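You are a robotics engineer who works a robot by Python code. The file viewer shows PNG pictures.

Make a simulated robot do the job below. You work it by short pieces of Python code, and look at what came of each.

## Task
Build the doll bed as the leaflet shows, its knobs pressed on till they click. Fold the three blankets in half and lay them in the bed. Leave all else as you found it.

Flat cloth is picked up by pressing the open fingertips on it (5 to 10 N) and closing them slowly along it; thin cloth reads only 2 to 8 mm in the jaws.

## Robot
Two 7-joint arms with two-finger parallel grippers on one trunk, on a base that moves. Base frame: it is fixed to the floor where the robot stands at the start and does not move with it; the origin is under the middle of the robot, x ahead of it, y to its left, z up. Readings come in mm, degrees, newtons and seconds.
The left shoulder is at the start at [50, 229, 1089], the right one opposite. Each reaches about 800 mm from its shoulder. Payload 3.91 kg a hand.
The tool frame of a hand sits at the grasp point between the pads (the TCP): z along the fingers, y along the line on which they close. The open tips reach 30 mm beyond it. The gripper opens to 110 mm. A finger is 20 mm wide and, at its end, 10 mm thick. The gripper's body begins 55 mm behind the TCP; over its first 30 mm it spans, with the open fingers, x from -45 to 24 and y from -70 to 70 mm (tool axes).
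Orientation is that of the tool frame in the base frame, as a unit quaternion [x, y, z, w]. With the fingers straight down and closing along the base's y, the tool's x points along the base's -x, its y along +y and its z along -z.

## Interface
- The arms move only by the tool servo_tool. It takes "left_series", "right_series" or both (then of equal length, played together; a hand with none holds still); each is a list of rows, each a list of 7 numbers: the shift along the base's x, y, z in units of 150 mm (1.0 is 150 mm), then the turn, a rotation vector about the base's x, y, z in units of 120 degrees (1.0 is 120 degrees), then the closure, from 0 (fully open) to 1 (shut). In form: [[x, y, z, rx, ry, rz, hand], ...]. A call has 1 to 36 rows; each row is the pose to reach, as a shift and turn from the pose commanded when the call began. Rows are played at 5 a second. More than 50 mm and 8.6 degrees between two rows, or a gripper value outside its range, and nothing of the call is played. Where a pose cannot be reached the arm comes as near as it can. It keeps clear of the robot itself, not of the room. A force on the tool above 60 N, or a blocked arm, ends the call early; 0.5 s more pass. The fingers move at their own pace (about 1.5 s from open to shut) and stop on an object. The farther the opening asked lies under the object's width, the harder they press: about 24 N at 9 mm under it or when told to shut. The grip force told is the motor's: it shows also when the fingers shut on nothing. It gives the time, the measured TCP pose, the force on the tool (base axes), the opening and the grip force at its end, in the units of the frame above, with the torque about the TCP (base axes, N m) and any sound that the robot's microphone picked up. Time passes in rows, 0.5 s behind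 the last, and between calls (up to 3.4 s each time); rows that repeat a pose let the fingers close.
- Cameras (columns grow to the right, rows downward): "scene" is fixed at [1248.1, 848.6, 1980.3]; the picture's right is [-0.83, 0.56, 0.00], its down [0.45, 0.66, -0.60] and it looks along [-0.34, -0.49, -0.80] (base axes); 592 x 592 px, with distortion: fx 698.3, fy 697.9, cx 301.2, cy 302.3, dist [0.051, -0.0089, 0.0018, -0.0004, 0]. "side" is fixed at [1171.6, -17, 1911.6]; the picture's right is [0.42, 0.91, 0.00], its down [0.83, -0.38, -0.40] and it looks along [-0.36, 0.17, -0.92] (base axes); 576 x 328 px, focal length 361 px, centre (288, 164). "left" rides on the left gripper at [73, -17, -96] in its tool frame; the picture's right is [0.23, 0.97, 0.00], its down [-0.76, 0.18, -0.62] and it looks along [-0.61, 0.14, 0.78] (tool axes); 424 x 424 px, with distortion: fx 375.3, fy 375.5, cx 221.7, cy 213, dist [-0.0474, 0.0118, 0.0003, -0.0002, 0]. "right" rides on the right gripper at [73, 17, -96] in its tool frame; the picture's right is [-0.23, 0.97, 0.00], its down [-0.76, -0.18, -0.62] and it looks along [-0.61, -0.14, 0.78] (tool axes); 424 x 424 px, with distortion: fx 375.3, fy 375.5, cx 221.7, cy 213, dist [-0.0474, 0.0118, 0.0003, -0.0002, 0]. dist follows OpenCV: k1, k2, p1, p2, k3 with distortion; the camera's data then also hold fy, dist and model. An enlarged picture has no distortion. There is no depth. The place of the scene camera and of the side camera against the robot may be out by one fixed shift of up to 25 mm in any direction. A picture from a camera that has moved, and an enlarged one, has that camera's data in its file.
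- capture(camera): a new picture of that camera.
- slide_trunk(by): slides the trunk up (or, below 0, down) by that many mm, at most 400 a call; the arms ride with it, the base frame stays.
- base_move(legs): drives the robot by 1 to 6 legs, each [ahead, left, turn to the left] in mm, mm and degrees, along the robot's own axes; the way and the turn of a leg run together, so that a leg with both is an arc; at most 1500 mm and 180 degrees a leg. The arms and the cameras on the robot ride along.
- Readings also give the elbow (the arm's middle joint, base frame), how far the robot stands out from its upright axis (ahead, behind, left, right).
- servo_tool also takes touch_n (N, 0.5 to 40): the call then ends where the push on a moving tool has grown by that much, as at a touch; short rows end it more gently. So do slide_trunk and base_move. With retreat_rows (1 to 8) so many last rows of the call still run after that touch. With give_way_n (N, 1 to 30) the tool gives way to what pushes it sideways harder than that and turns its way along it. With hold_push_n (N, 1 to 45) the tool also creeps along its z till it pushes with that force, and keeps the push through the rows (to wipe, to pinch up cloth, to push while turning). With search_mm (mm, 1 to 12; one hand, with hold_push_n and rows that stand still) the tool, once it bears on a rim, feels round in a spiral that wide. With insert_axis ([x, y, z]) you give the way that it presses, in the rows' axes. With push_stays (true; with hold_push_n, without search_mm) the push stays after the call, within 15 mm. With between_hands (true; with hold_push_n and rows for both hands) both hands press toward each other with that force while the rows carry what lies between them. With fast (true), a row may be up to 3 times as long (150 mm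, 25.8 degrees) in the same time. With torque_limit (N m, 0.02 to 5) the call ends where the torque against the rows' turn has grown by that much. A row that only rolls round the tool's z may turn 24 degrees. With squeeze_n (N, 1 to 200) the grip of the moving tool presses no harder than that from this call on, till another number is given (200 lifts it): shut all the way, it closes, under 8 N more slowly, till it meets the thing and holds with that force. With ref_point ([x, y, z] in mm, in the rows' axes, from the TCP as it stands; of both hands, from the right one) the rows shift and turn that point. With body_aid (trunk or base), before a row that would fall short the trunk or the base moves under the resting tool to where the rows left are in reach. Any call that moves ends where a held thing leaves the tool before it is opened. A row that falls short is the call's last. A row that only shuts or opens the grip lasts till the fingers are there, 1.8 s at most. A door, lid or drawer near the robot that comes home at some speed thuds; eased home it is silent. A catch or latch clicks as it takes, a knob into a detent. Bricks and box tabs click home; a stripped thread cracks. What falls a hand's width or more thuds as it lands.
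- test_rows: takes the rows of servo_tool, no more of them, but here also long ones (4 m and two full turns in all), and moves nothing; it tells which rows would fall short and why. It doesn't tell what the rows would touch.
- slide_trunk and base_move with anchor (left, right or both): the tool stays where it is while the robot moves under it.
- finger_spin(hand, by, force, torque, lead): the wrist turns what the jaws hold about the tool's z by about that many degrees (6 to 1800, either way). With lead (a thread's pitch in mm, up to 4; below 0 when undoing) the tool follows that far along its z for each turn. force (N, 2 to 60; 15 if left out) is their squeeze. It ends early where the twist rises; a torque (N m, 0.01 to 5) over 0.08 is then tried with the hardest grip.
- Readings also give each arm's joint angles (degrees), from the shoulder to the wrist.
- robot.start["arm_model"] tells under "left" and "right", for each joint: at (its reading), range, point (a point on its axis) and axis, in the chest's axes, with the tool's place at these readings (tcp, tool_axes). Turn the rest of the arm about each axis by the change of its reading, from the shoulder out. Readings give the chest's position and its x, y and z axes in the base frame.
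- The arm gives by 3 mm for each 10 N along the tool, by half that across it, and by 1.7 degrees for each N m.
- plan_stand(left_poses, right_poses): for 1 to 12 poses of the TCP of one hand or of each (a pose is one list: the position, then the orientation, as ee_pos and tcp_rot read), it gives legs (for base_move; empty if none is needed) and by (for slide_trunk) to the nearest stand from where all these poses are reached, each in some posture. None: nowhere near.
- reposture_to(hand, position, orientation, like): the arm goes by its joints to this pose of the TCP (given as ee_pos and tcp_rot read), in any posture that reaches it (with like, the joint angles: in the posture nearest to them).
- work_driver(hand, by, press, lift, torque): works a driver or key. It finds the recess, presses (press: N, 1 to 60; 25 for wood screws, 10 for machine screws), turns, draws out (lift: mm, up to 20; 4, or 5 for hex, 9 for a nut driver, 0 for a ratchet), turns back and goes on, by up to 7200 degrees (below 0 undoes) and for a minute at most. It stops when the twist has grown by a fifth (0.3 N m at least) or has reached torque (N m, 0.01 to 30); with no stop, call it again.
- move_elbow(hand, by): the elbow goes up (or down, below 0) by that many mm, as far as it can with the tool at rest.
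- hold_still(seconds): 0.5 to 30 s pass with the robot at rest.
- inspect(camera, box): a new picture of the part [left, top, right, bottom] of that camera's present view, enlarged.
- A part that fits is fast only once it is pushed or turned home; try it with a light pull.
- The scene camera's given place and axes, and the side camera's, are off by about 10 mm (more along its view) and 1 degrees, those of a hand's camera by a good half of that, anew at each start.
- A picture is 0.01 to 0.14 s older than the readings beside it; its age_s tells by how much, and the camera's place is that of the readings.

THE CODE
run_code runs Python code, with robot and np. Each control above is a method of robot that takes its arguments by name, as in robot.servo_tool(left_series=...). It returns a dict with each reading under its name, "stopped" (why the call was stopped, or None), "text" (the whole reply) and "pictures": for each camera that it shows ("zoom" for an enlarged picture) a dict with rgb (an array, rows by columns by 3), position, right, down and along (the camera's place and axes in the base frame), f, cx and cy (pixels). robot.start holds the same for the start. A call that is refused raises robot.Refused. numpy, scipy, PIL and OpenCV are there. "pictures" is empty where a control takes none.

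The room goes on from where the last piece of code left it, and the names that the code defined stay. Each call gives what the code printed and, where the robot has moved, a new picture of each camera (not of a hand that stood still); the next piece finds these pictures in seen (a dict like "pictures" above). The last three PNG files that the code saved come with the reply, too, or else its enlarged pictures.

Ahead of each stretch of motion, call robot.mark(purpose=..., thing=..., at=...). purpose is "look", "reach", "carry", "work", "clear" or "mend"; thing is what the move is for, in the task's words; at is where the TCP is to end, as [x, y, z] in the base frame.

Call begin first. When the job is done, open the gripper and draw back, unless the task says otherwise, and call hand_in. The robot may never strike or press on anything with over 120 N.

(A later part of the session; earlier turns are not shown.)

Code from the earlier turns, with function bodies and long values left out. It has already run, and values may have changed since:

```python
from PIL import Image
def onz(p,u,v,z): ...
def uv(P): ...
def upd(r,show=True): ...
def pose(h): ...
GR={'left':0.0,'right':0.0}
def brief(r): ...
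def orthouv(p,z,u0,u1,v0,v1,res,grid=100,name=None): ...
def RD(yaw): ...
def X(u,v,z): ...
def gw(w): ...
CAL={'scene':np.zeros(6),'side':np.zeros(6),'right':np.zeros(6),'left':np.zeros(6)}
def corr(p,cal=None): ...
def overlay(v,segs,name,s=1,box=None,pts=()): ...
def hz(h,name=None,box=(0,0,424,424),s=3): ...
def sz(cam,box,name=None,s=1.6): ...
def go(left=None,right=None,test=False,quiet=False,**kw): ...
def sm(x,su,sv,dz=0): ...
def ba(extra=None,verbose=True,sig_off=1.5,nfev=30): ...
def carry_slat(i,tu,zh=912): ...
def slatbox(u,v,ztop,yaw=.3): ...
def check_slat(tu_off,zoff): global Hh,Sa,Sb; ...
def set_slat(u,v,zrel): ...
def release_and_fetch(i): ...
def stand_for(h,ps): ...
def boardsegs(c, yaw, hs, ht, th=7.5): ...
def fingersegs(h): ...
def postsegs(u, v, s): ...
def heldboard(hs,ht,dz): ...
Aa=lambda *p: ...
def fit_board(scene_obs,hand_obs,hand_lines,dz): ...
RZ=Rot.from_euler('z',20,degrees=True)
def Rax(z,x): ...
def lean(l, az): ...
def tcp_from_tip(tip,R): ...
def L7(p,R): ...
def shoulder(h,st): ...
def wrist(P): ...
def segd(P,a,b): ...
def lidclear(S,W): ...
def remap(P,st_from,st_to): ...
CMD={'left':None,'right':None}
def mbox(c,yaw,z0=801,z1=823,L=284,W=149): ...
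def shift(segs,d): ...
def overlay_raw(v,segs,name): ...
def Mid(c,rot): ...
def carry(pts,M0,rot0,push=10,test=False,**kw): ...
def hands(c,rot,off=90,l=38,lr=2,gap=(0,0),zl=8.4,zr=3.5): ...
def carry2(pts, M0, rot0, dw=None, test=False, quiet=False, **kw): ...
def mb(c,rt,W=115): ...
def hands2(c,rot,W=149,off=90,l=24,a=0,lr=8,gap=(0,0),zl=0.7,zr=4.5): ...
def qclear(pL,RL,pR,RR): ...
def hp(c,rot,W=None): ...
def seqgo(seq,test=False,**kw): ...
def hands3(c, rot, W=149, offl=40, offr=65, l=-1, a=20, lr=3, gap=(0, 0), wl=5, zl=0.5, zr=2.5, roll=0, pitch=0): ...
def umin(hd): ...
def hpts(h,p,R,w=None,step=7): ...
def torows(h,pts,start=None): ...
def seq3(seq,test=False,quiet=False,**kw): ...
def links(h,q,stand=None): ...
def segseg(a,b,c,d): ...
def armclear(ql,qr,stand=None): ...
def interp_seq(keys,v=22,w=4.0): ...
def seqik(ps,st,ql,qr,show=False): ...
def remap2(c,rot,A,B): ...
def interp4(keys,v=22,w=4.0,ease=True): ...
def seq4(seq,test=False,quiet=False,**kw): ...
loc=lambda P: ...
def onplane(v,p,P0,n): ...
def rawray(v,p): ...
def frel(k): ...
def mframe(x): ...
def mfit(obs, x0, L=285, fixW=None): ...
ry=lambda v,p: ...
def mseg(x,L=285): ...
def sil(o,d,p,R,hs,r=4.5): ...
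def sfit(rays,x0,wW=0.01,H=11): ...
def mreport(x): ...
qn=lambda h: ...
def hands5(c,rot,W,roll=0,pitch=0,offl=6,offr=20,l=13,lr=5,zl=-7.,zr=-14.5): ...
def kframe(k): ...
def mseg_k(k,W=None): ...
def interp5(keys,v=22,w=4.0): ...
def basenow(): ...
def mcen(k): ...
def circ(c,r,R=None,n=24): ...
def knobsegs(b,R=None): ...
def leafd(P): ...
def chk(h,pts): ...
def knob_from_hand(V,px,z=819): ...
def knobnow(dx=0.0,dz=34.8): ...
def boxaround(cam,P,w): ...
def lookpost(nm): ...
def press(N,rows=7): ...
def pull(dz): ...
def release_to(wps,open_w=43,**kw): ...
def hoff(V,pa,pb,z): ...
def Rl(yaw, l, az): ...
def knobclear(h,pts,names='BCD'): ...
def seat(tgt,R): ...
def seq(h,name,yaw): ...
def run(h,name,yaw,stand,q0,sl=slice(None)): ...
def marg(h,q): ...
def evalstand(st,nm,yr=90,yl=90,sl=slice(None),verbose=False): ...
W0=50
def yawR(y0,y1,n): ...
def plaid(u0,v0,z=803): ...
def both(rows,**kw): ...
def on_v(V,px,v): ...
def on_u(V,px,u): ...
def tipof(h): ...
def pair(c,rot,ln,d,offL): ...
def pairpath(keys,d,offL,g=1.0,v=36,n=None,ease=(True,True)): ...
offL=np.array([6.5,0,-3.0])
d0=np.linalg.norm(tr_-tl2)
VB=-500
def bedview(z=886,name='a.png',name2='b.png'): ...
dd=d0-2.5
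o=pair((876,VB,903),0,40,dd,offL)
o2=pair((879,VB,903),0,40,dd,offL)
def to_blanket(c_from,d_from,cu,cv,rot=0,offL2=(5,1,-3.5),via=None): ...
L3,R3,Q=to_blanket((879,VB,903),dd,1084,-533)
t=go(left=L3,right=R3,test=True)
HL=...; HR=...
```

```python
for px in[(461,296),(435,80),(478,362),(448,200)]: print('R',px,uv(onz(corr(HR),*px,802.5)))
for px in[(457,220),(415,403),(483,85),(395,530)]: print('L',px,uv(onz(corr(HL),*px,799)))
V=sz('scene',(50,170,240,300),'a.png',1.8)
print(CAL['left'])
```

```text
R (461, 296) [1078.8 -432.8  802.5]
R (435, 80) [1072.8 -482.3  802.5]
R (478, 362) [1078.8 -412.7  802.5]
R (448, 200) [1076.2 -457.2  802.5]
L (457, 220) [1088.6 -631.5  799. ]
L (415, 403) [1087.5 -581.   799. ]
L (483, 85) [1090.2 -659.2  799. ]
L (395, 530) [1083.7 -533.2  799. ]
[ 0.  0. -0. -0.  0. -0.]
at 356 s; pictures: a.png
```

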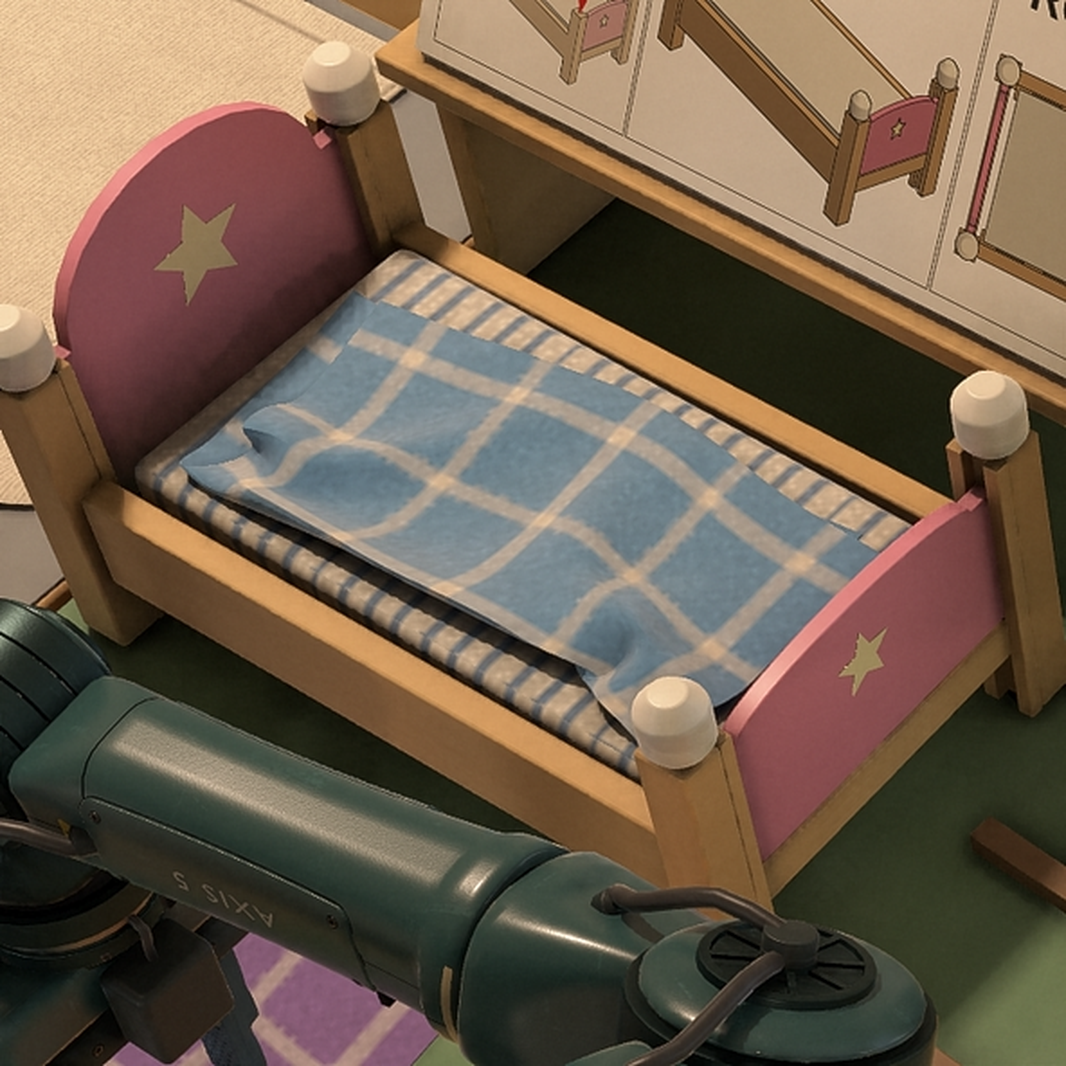

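```python
def pinch(PR,PL,thing,rot=0):
    g=gw(W0);R_=RD(90+rot)
    robot.mark(purpose='reach',thing=thing,at=[float(x) for x in X(*PR,832)])
    r=go(left=[(X(*PL,z),R_,g) for z in(844,835.5,832.5)],right=[(X(*PR,z),R_,g) for z in(847.5,839,836)],quiet=True)
    robot.mark(purpose='work',thing=thing,at=[float(x) for x in X(*PR,832)])
    r=both([[0,0,0,0,0,0,g]]*4,hold_push_n=7.5)
    return r
PR=np.array([1082.3,-446]);PL=np.array([1092,-624])
r=pinch(PR,PL,'purple blanket')
ok=all(4.5<r[h+'_ft_force'][2]<12 for h in('left','right'))
if ok:
    r=both([[0,0,0,0,0,0,gw(w)] for w in(43,36,29,22,15,0,0)],hold_push_n=7.5,squeeze_n=22)
```

```text
t=357.9 stopped=None
 left uv[1091.5 -624.1  828.1] zax[0.005, -0.004, -1.0] yax[-1.0, 0.001, -0.005] F[-0.3 -1.8  9.8] T[0.06, -0.36, -0.02] w49.7 gf0.0 q[  70   52 -107  111   65  -66  -33] elb[1249.7 -841.4 1150. ]
 right uv[1082.1 -446.3  831.1] zax[-0.005, -0.003, -1.0] yax[-1.0, 0.004, 0.005] F[0.9 1.4 9.2] T[0.04, 0.25, -0.06] w49.9 gf0.0 q[  58    8  -93   92 -122   84    5] elb[1072.2 -147.5 1059.9]
 base uv[1415.  -345.7] hd -171.3 chest z 1226
 left joints allow a turn about the tool's z of: [150.0, -210.0] | right joints allow a turn about the tool's z of: [190.0, -180.0] | stops so far: 1
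t=365.3 stopped=None
 left uv[1092.2 -623.5  828.1] zax[0.0, 0.0, -1.0] yax[-1.0, 0.004, 0.0] F[ 2.3 -0.4  7.3] T[0.08, -0.12, 0.01] w0.0 gf0.4 q[  70   52 -106  111   65  -66  -33] elb[1250.5 -841.4 1150.1]
 right uv[1082.  -446.8  831. ] zax[-0.003, -0.002, -1.0] yax[-1.0, 0.005, 0.003] F[-1.2 -0.1  8.1] T[0.02, 0.08, -0.01] w1.9 gf24.2 q[  58    8  -93   92 -122   84    6] elb[1072.7 -148.8 1061.1]
 base uv[1415.  -345.7] hd -171.3 chest z 1226
 left joints allow a turn about the tool's z of: [150.0, -210.0] | right joints allow a turn about the tool's z of: [190.0, -180.0] | stops so far: 1
at 365 s; pictures: scene, right, left, side
```

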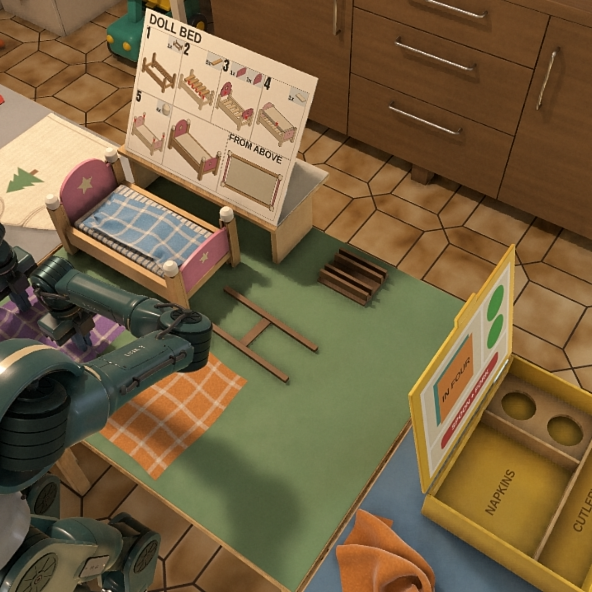

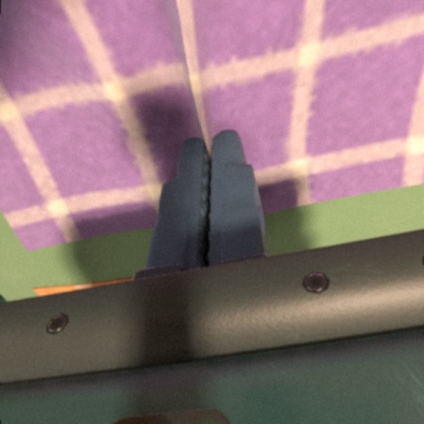

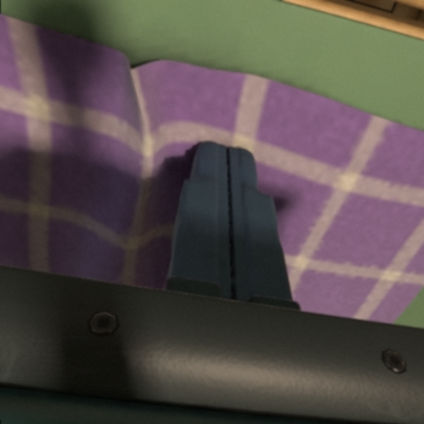

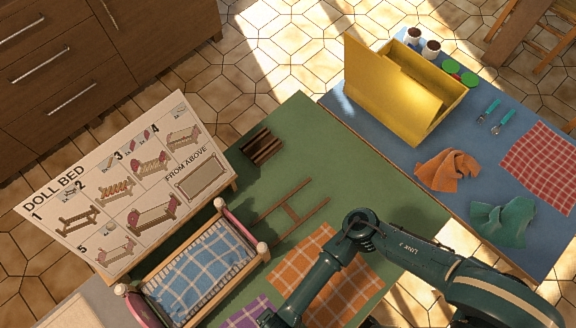

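```python
HL2=hz('left','a.png',(0,0,424,424),2)
orthouv(corr(HL2),799,960,1220,-690,-500,0.3,grid=25,name='b.png')
V=sz('scene',(0,260,150,410),'c.png',1.6)
for px in[(483,283),(505,150),(300,270),(275,140),(75,215),(695,362),(755,235)]: print('L',px,uv(onz(corr(HL2),*px,799)),uv(onz(corr(HL2),*px,815)))
for px in[(457,220),(238,165),(660,277),(483,85),(228,20),(707,157)]: print('L before',px,uv(onz(corr(HL),*px,799)))
```

```text
L (483, 283) [1087.3 -634.   799. ] [1090.1 -641.9  815. ]
L (505, 150) [1090.  -658.6  799. ] [1092.4 -663.3  815. ]
L (300, 270) [1121.1 -629.   799. ] [1119.5 -637.5  815. ]
L (275, 140) [1127.5 -651.7  799. ] [1125.1 -657.3  815. ]
L (75, 215) [1160.9 -630.8  799. ] [1154.2 -639.1  815. ]
L (695, 362) [1040.8 -626.5  799. ] [1049.5 -635.3  815. ]
L (755, 235) [1042.  -654.1  799. ] [1050.6 -659.4  815. ]
L before (457, 220) [1088.6 -631.5  799. ]
L before (238, 165) [1135.7 -632.8  799. ]
L before (660, 277) [1040.2 -628.8  799. ]
L before (483, 85) [1090.2 -659.2  799. ]
L before (228, 20) [1139.  -659.3  799. ]
L before (707, 157) [1041.7 -656.3  799. ]
at 365 s; pictures: a.png, b.png, c.png
```

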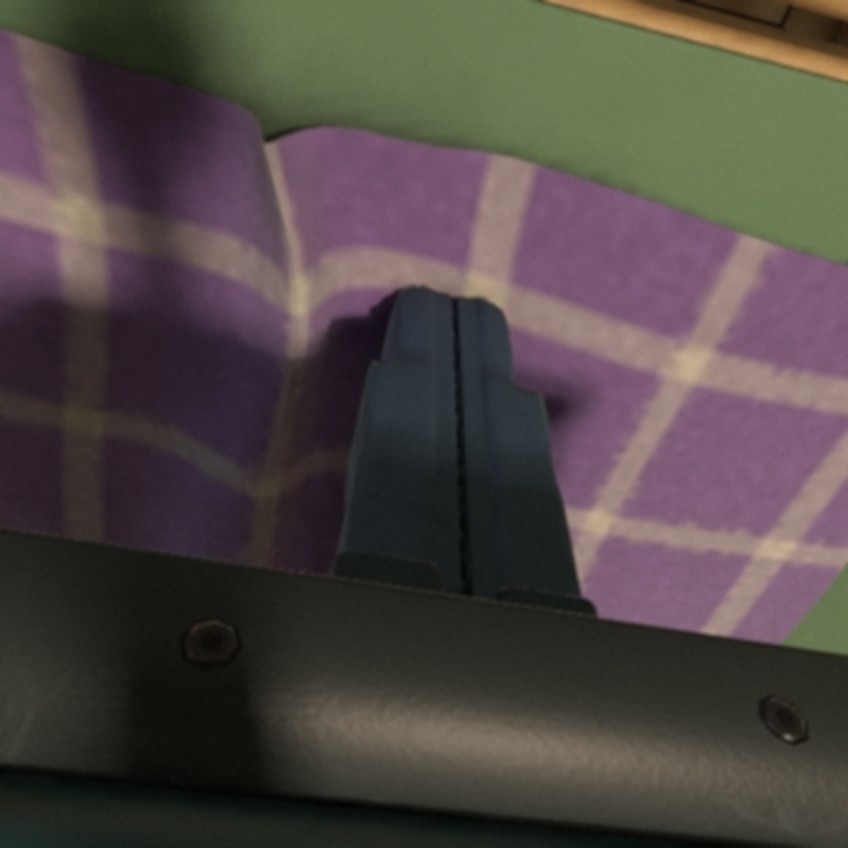

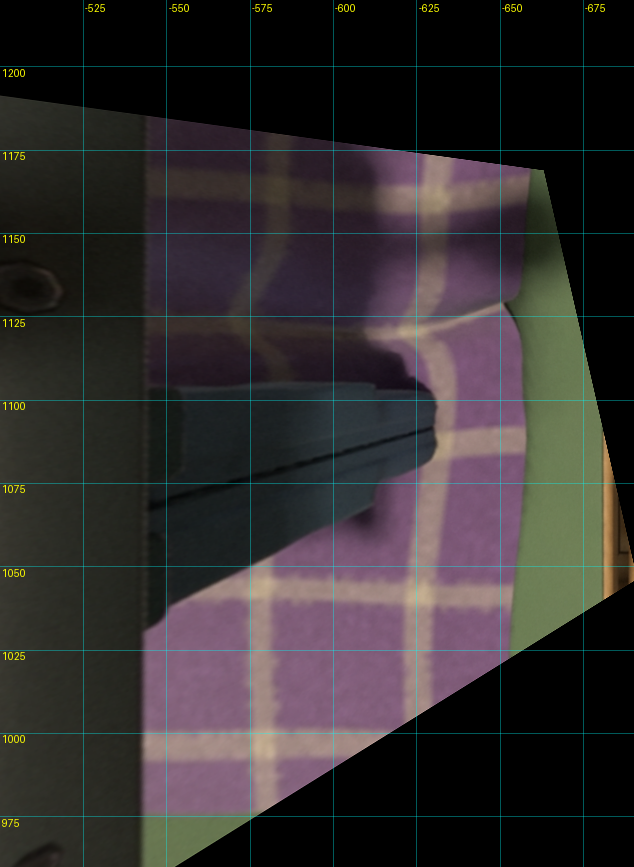

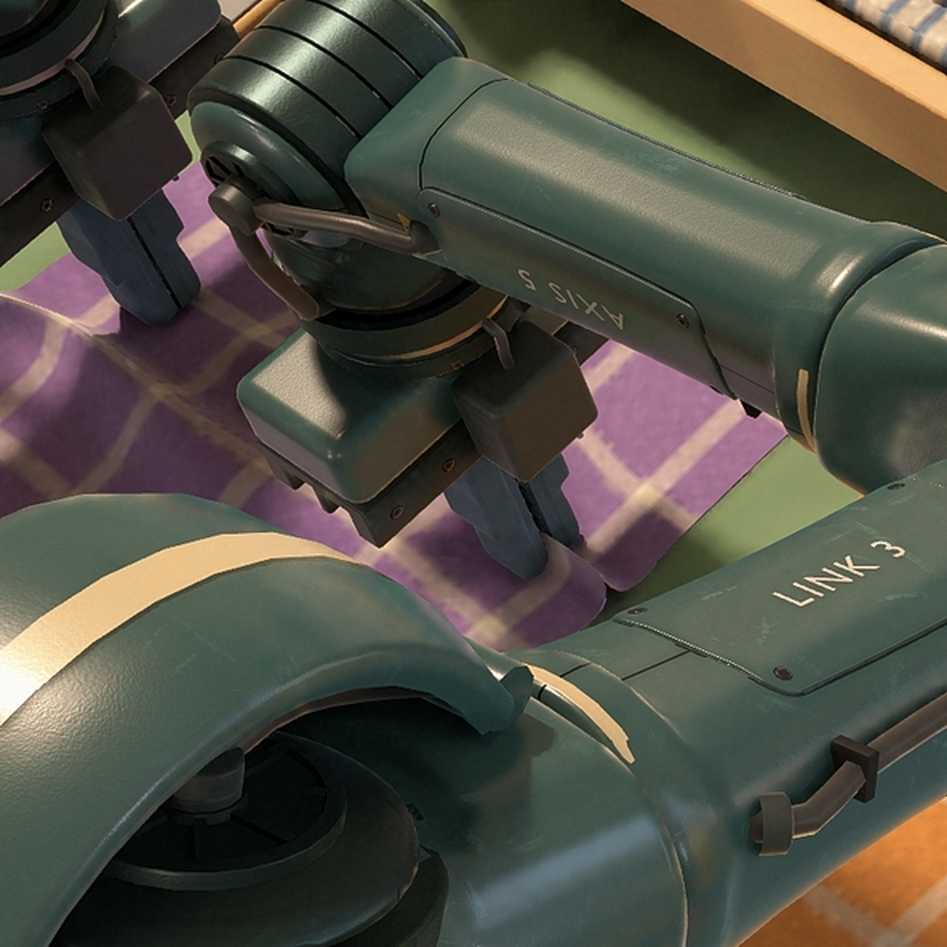

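```python
HR2=hz('right',None,(0,0,424,424),2)
a=orthouv(corr(HR),802.5,960,1220,-520,-380,0.3,grid=25);b=orthouv(corr(HR2),802.5,960,1220,-520,-380,0.3,grid=25)
c=orthouv(corr(HL),799,960,1220,-680,-520,0.3,grid=25);d=orthouv(corr(HL2),799,960,1220,-680,-520,0.3,grid=25)
def hcat(ims,name):
    W=sum(i.width for i in ims);H=max(i.height for i in ims);o=Image.new('RGB',(W,H));x=0
    for i in ims: o.paste(i,(x,0));x+=i.width
    o.save(name)
hcat([a,c],'a.png');hcat([b,d],'b.png')
```

```text
at 365 s; pictures: a.png, b.png
```

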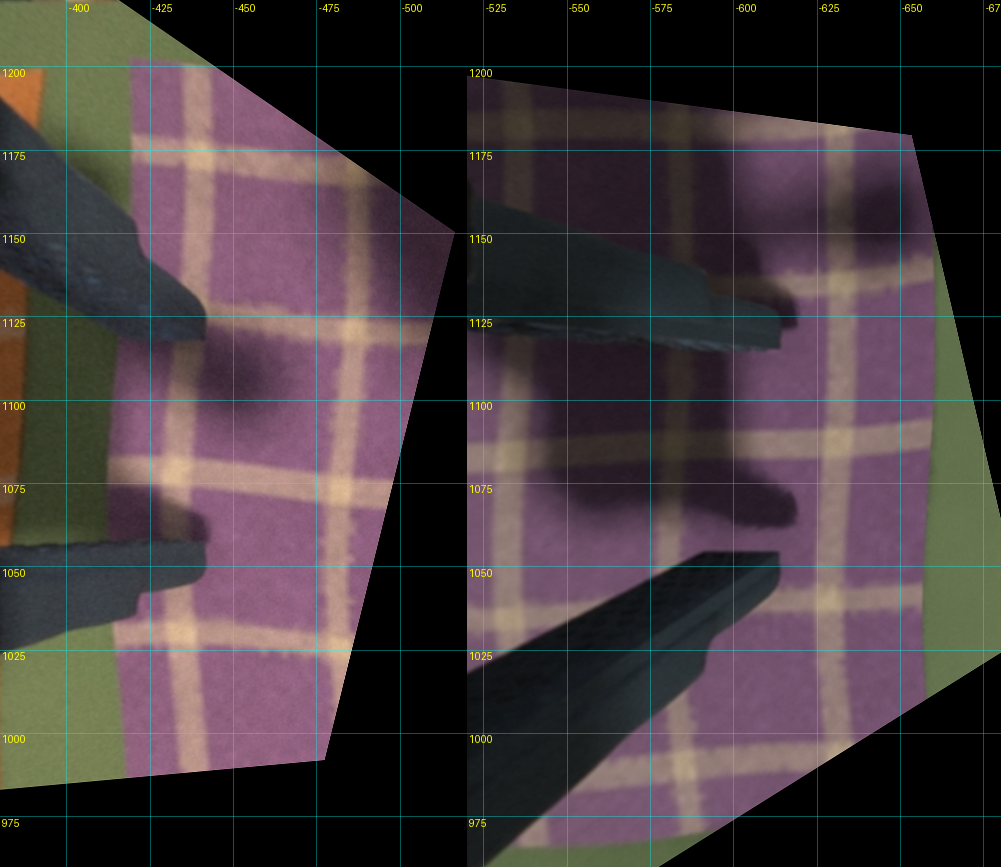

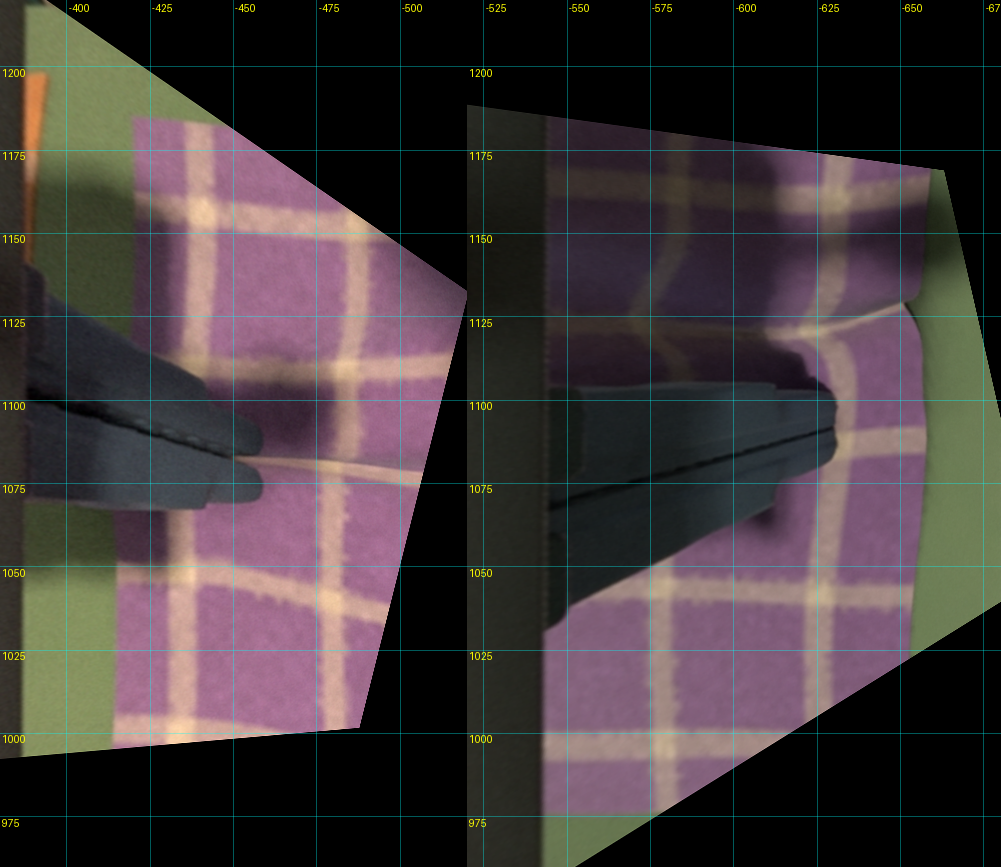

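```python
robot.mark(purpose='mend',thing='purple blanket',at=[float(x) for x in X(1091.5,-631,828)])
p,R=pose('left');CMD['left']=(p-np.array([0,0,3.8]),R)
RLv=Rl(90,0.8,180)
r=go(left=[(X(1092,-624,831),RLv,1.0),(X(1091.5,-629,831.5),RLv,gw(20)),(X(1091.5,-631,831.5),RLv,gw(42)),(X(1091.5,-631,831.5),RLv,gw(42))])
HL3=hz('left','a.png',(0,0,424,424),2)
orthouv(corr(HL3),799,960,1220,-690,-520,0.3,grid=25,name='b.png')
```

```text
t=366.2 stopped=None
 left uv[1091.1 -631.6  832.4] zax[0.011, -0.002, -1.0] yax[-1.0, 0.001, -0.011] F[ 0.   0.  -0.1] T[0.01, 0.01, 0.02] w41.5 gf0.2 q[  70   53 -106  111   66  -66  -34] elb[1254.8 -845.  1153. ]
 right uv[1082.  -446.7  831.3] zax[-0.002, -0.001, -1.0] yax[-1.0, 0.005, 0.002] F[-0.4  0.5  8.5] T[0.03, 0.08, -0.01] w1.9 gf24.4 q[  58    8  -93   92 -122   84    6] elb[1071.7 -148.5 1060.9]
 base uv[1415.  -345.7] hd -171.3 chest z 1226
 left joints allow a turn about the tool's z of: [140.0, -210.0] | stops so far: 1
at 366 s; pictures: scene, left, side, a.png, b.png
```

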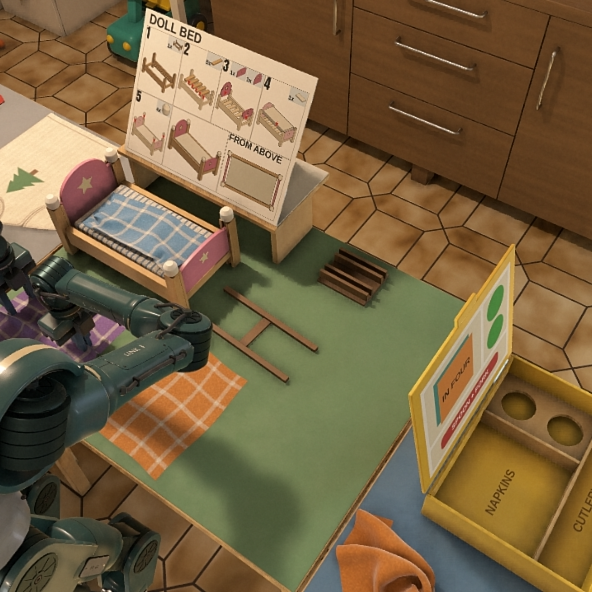

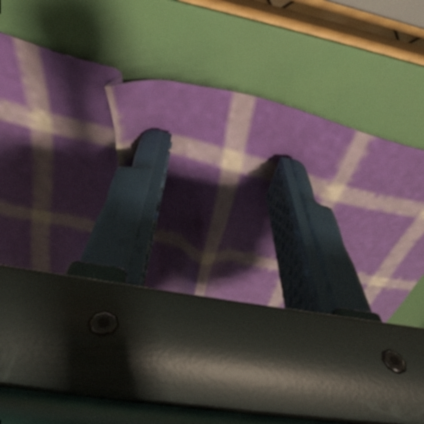

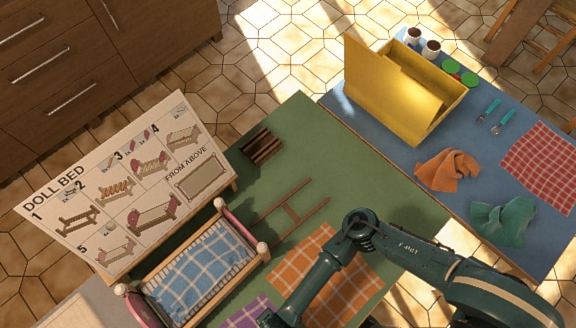

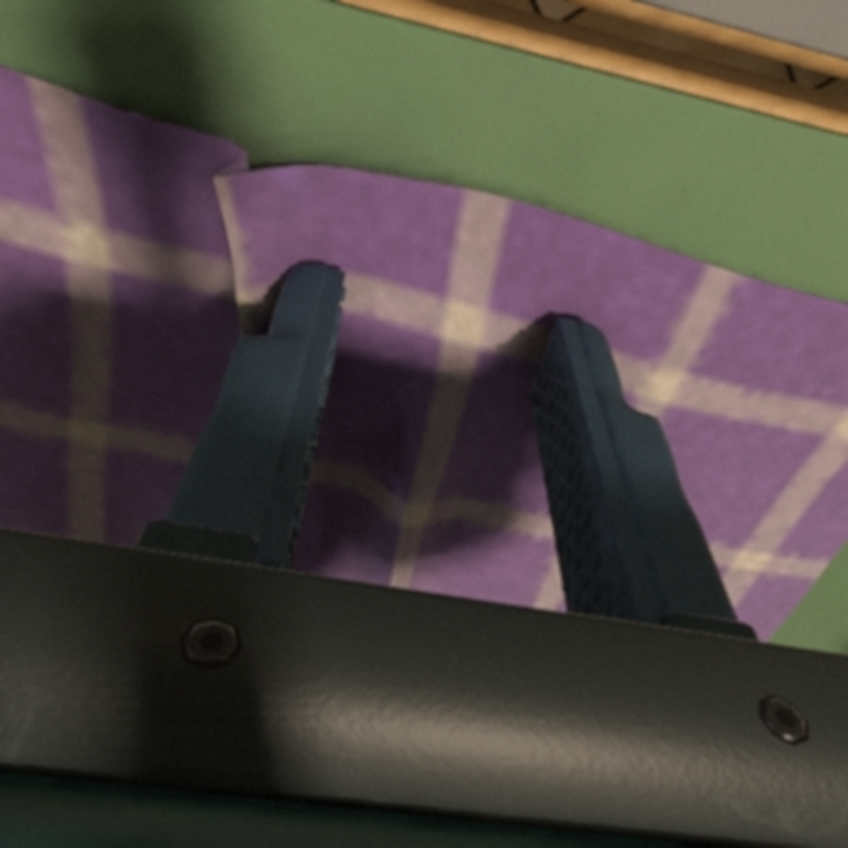

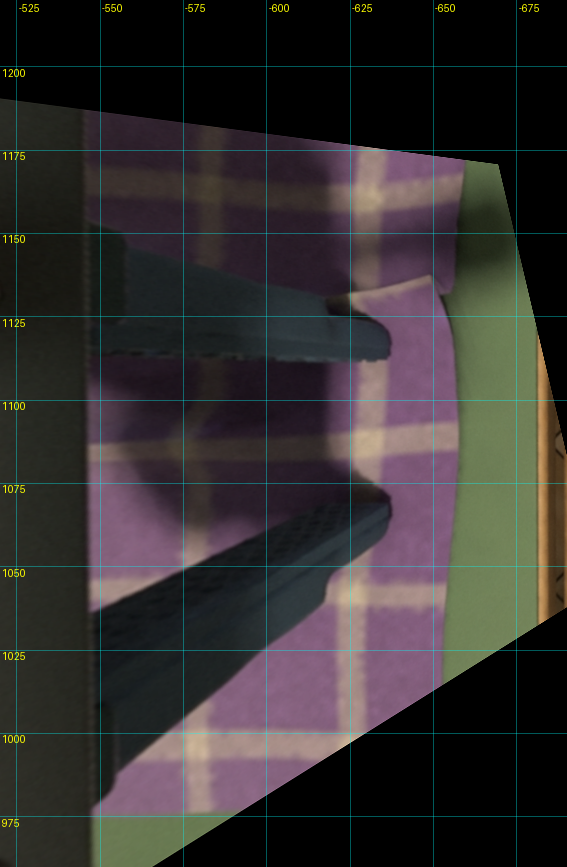

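```python
def one(h,rows,**kw):
    r=robot.servo_tool(**{h+'_series':rows},**kw);upd(r,False);brief(r);GR[h]=rows[-1][6];CMD[h]=None;return r
r=one('left',[[0,0,0,0,0,0,gw(42)]]*4,hold_push_n=6.5)
print(uv(np.array(r['left_wrist_torque'])*100), r['left_mean force'])
```

```text
t=367.4 stopped=None
 left uv[1090.6 -631.3  828.3] zax[0.013, -0.001, -1.0] yax[-1.0, -0.002, -0.013] F[-0.5  0.1  6.4] T[0.15, -0.11, 0.05] w41.5 gf0.2 q[  70   53 -106  110   66  -66  -34] elb[1253.4 -843.6 1151.1]
 right uv[1082.  -446.6  831.3] zax[-0.003, 0.0, -1.0] yax[-1.0, 0.005, 0.003] F[-0.7  0.1  9. ] T[0.02, 0.08, -0.01] w1.9 gf24.0 q[  58    8  -93   92 -122   84    6] elb[1072.7 -149.  1061.1]
 base uv[1415.  -345.7] hd -171.3 chest z 1226
 left joints allow a turn about the tool's z of: [140.0, -210.0] | stops so far: 1
[ 10.3 -15.5   5. ] [0.06, -0.44, 3.85]
at 368 s; pictures: scene, left, side
```

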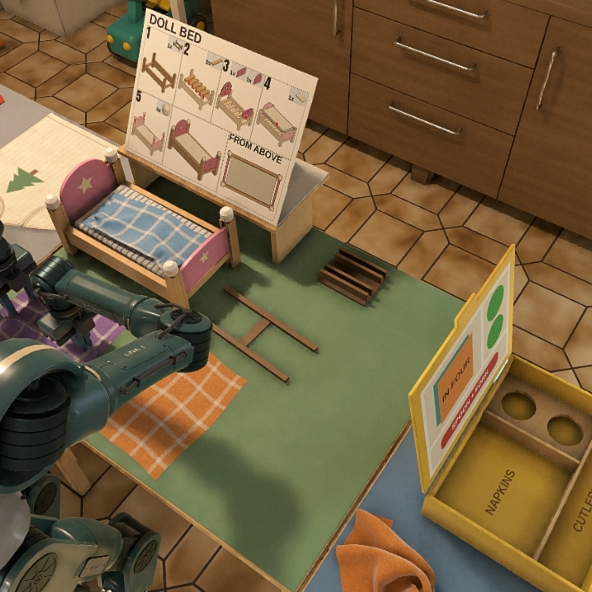

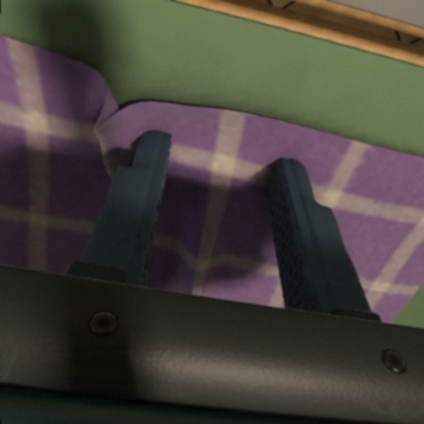

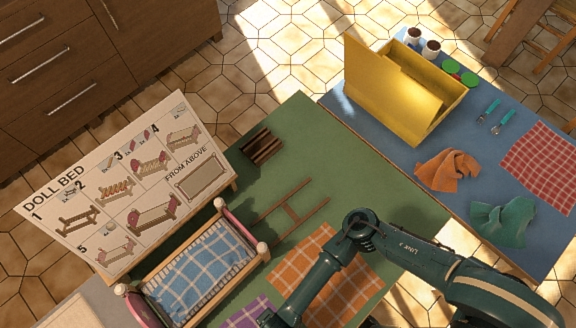

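```python
vax=RZ.apply([0,1,0])
rv=vax*-1.2/120
r=one('left',[[0,0,0,*(rv*s),gw(42)] for s in(.5,1,1)],hold_push_n=7)
print(uv(np.array(r['left_wrist_torque'])*100), r['left_mean force'])
```

```text
t=368.3 stopped=None
 left uv[1090.2 -631.4  828.4] zax[0.026, -0.002, -1.0] yax[-1.0, -0.002, -0.026] F[-0.8 -0.2  6.5] T[-0.02, 0.12, -0.01] w41.5 gf0.1 q[  70   53 -106  110   67  -66  -35] elb[1252.3 -843.  1151.2]
 right uv[1082.  -446.6  831.3] zax[-0.003, 0.0, -1.0] yax[-1.0, 0.005, 0.003] F[-0.9  0.1  8.7] T[0.04, 0.1, -0.01] w1.9 gf24.5 q[  58    8  -93   92 -122   84    6] elb[1072.7 -149.  1061.1]
 base uv[1415.  -345.7] hd -171.3 chest z 1226
 left joints allow a turn about the tool's z of: [140.0, -210.0] | stops so far: 1
Traceback (most recent call last):
  File "code200", line 4, in <module>
    print(uv(np.array(r['left_wrist_torque'])*100), r['left_mean force'])
                                                    ~^^^^^^^^^^^^^^^^^^^
KeyError: 'left_mean force'
at 368 s; pictures: scene, side
```

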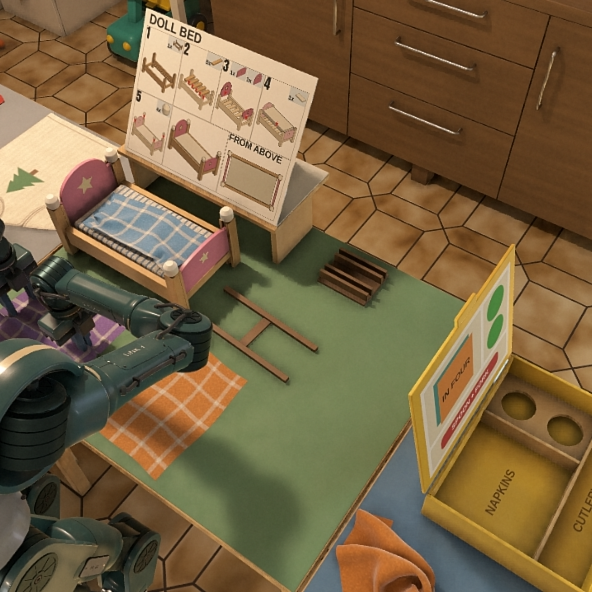

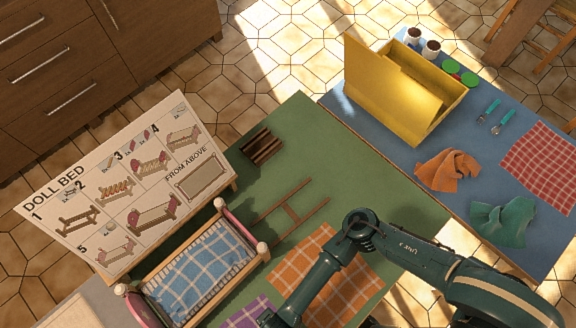

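```python
rv=vax*0.4/120
r=one('left',[[0,0,0,*rv,gw(w)] for w in(42,36,30,24,18,12)],hold_push_n=7)
HL3=hz('left','a.png',(0,0,424,424),2)
```

```text
t=370.7 stopped=None
 left uv[1089.2 -631.6  828.3] zax[0.02, -0.001, -1.0] yax[-1.0, -0.004, -0.02] F[-2.3 -1.2  7.1] T[-0.07, 0.13, 0.0] w12.0 gf1.8 q[  70   53 -106  110   67  -66  -35] elb[1252.3 -843.  1151.2]
 right uv[1082.  -446.6  831.3] zax[-0.003, 0.0, -1.0] yax[-1.0, 0.005, 0.003] F[-1.   0.2  8.8] T[0.04, 0.09, -0.01] w1.9 gf24.4 q[  58    8  -93   92 -122   84    6] elb[1072.7 -149.  1061.1]
 base uv[1415.  -345.7] hd -171.3 chest z 1226
 left joints allow a turn about the tool's z of: [140.0, -210.0] | stops so far: 1
at 371 s; pictures: scene, left, side, a.png
```

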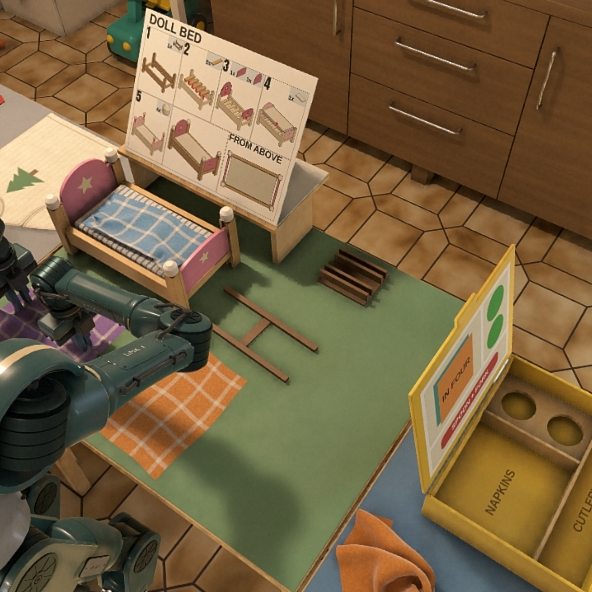

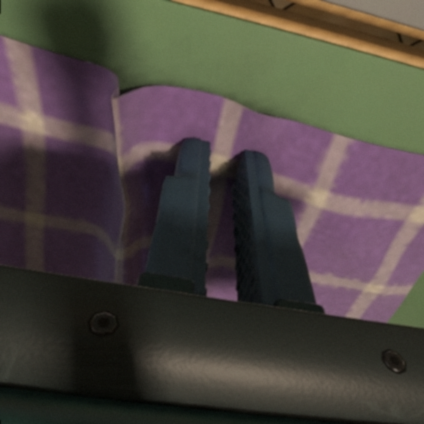

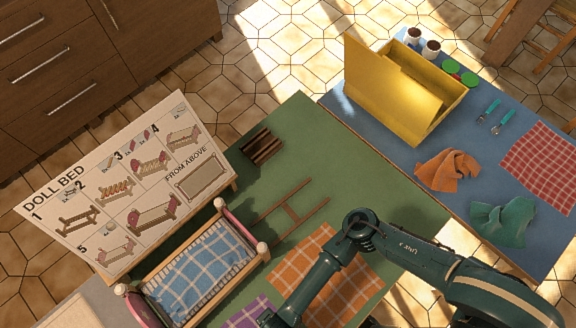

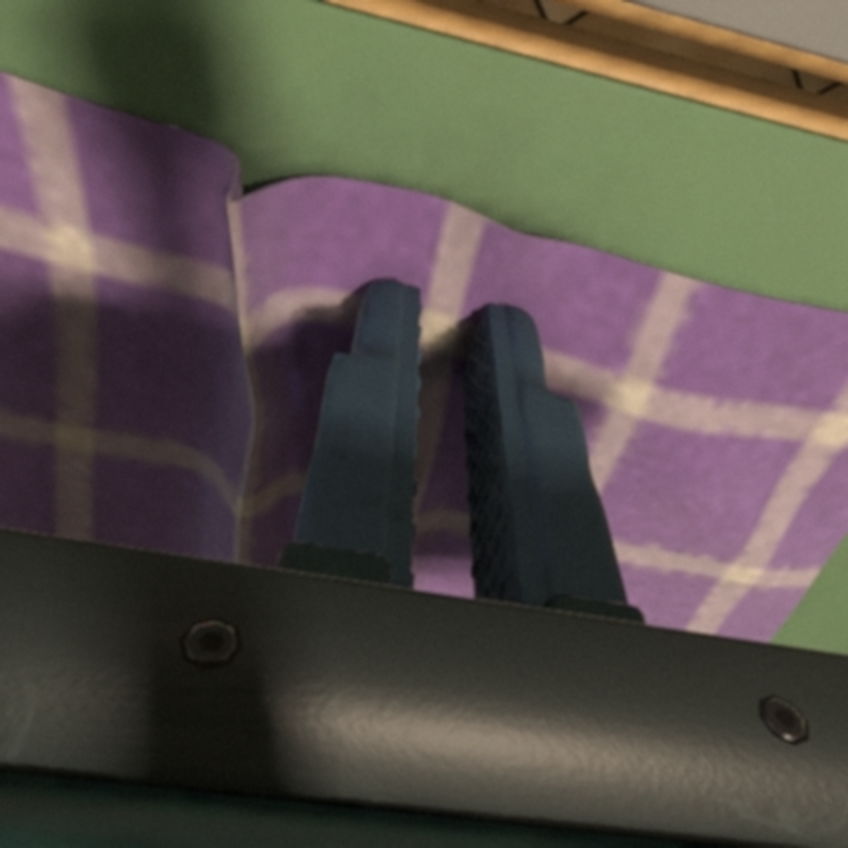

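```python
s_=uv(onz(corr(HL3),435,330,799));print(s_,uv(onz(corr(HL3),465,208,799)))
cu=s_[0]+3.5
p,R=pose('left');CMD['left']=(p-np.array([0,0,3.6]),R)
RLv=Rl(90,1.3,180)
robot.mark(purpose='mend',thing='purple blanket',at=[float(x) for x in X(cu,-629,828)])
r=go(left=[(X(1089.5,-631.5,831.5),RLv,gw(12)),(X(cu,-629,832.5),RLv,gw(66)),(X(cu,-629,832.5),RLv,gw(66))])
HL3=hz('left','a.png',(0,0,424,424),2)
orthouv(corr(HL3),799,960,1220,-690,-520,0.3,grid=25,name='b.png')
```

```text
[1091.3 -630.   799. ] [1091.7 -655.4  799. ]
t=371.9 stopped=None
 left uv[1097.2 -628.9  832.8] zax[0.026, 0.001, -1.0] yax[-1.0, 0.004, -0.026] F[-0.4 -0.6 -0.1] T[0.09, -0.05, 0.01] w65.8 gf0.1 q[  70   53 -106  112   67  -67  -34] elb[1255.5 -845.6 1151.9]
 right uv[1082.  -446.7  831.3] zax[-0.003, 0.0, -1.0] yax[-1.0, 0.005, 0.003] F[-0.6  0.6  8.7] T[0.03, 0.08, -0.01] w1.9 gf23.7 q[  58    8  -93   92 -122   84    6] elb[1071.8 -148.2 1061. ]
 base uv[1415.  -345.7] hd -171.3 chest z 1226
 left joints allow a turn about the tool's z of: [140.0, -210.0] | stops so far: 1
at 372 s; pictures: scene, left, side, a.png, b.png
```

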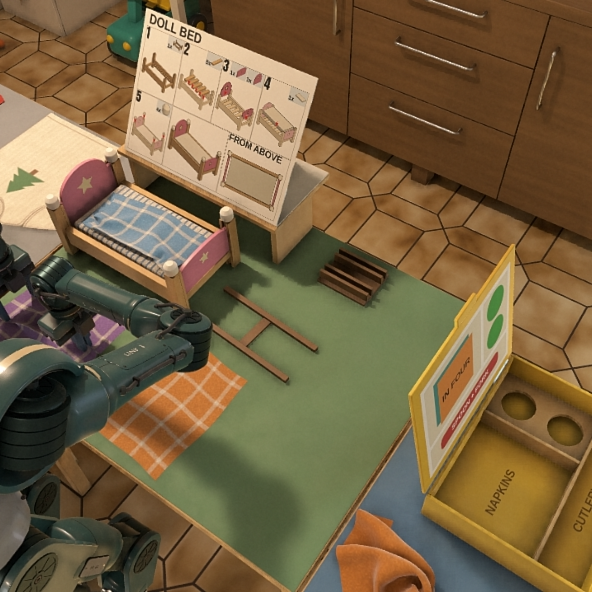

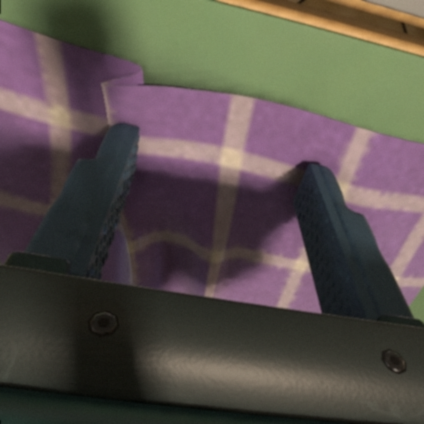

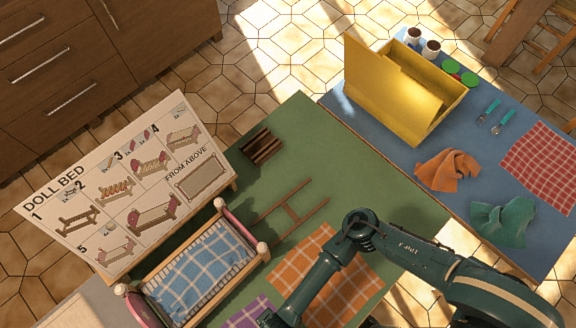

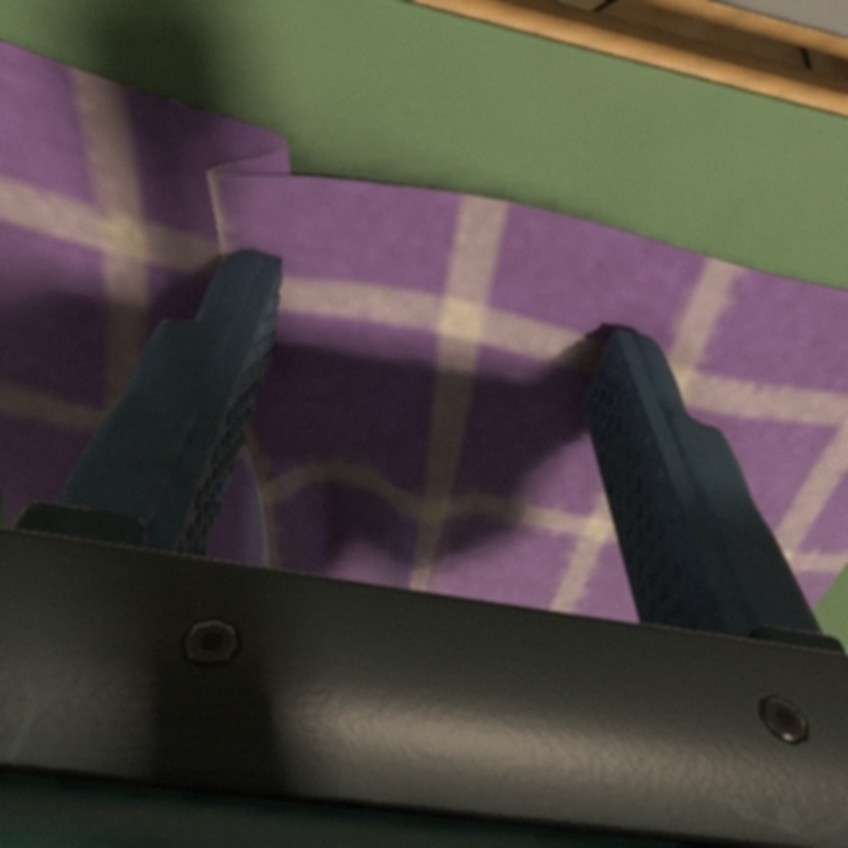

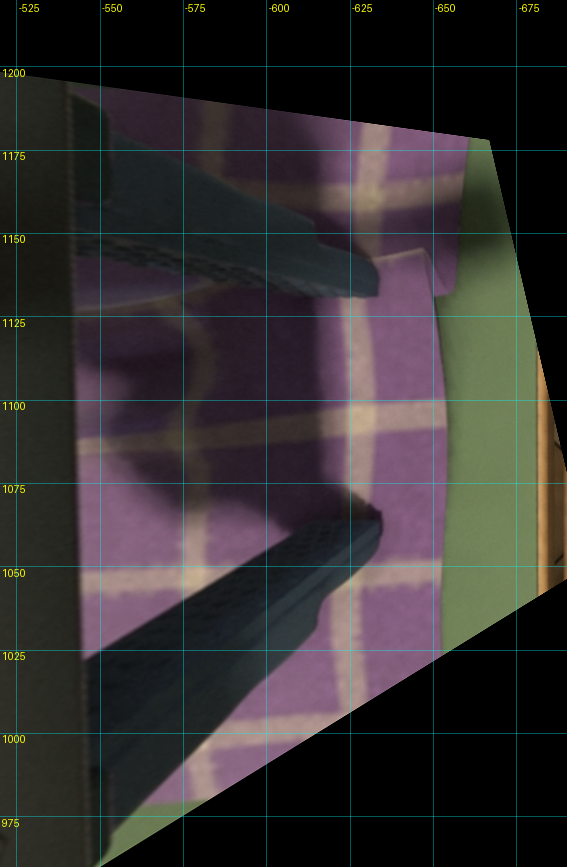

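```python
rv=vax*-0.9/120
r=one('left',[[0,0,0,*rv,gw(66)]]*5,hold_push_n=8)
print(uv(np.array(r['left_wrist_torque'])*100))
HL3=hz('left','a.png',(0,0,424,424),2)
```

```text
t=373.2 stopped=None
 left uv[1097.  -628.5  829. ] zax[0.033, 0.001, -0.999] yax[-0.999, 0.004, -0.033] F[ 1.5 -0.8  9.2] T[-0.09, 0.27, 0.03] w65.3 gf0.0 q[  70   53 -106  111   67  -66  -35] elb[1254.  -843.8 1150. ]
 right uv[1082.  -446.6  831.3] zax[-0.003, -0.002, -1.0] yax[-1.0, 0.005, 0.003] F[-1.3 -0.2  8.2] T[0.02, 0.1, -0.01] w1.9 gf24.0 q[  58    8  -93   92 -122   84    6] elb[1072.8 -148.8 1061. ]
 base uv[1415.  -345.7] hd -171.3 chest z 1226
 left joints allow a turn about the tool's z of: [140.0, -210.0] | stops so far: 1
[ 0.8 28.4  3. ]
at 373 s; pictures: scene, left, side, a.png
```

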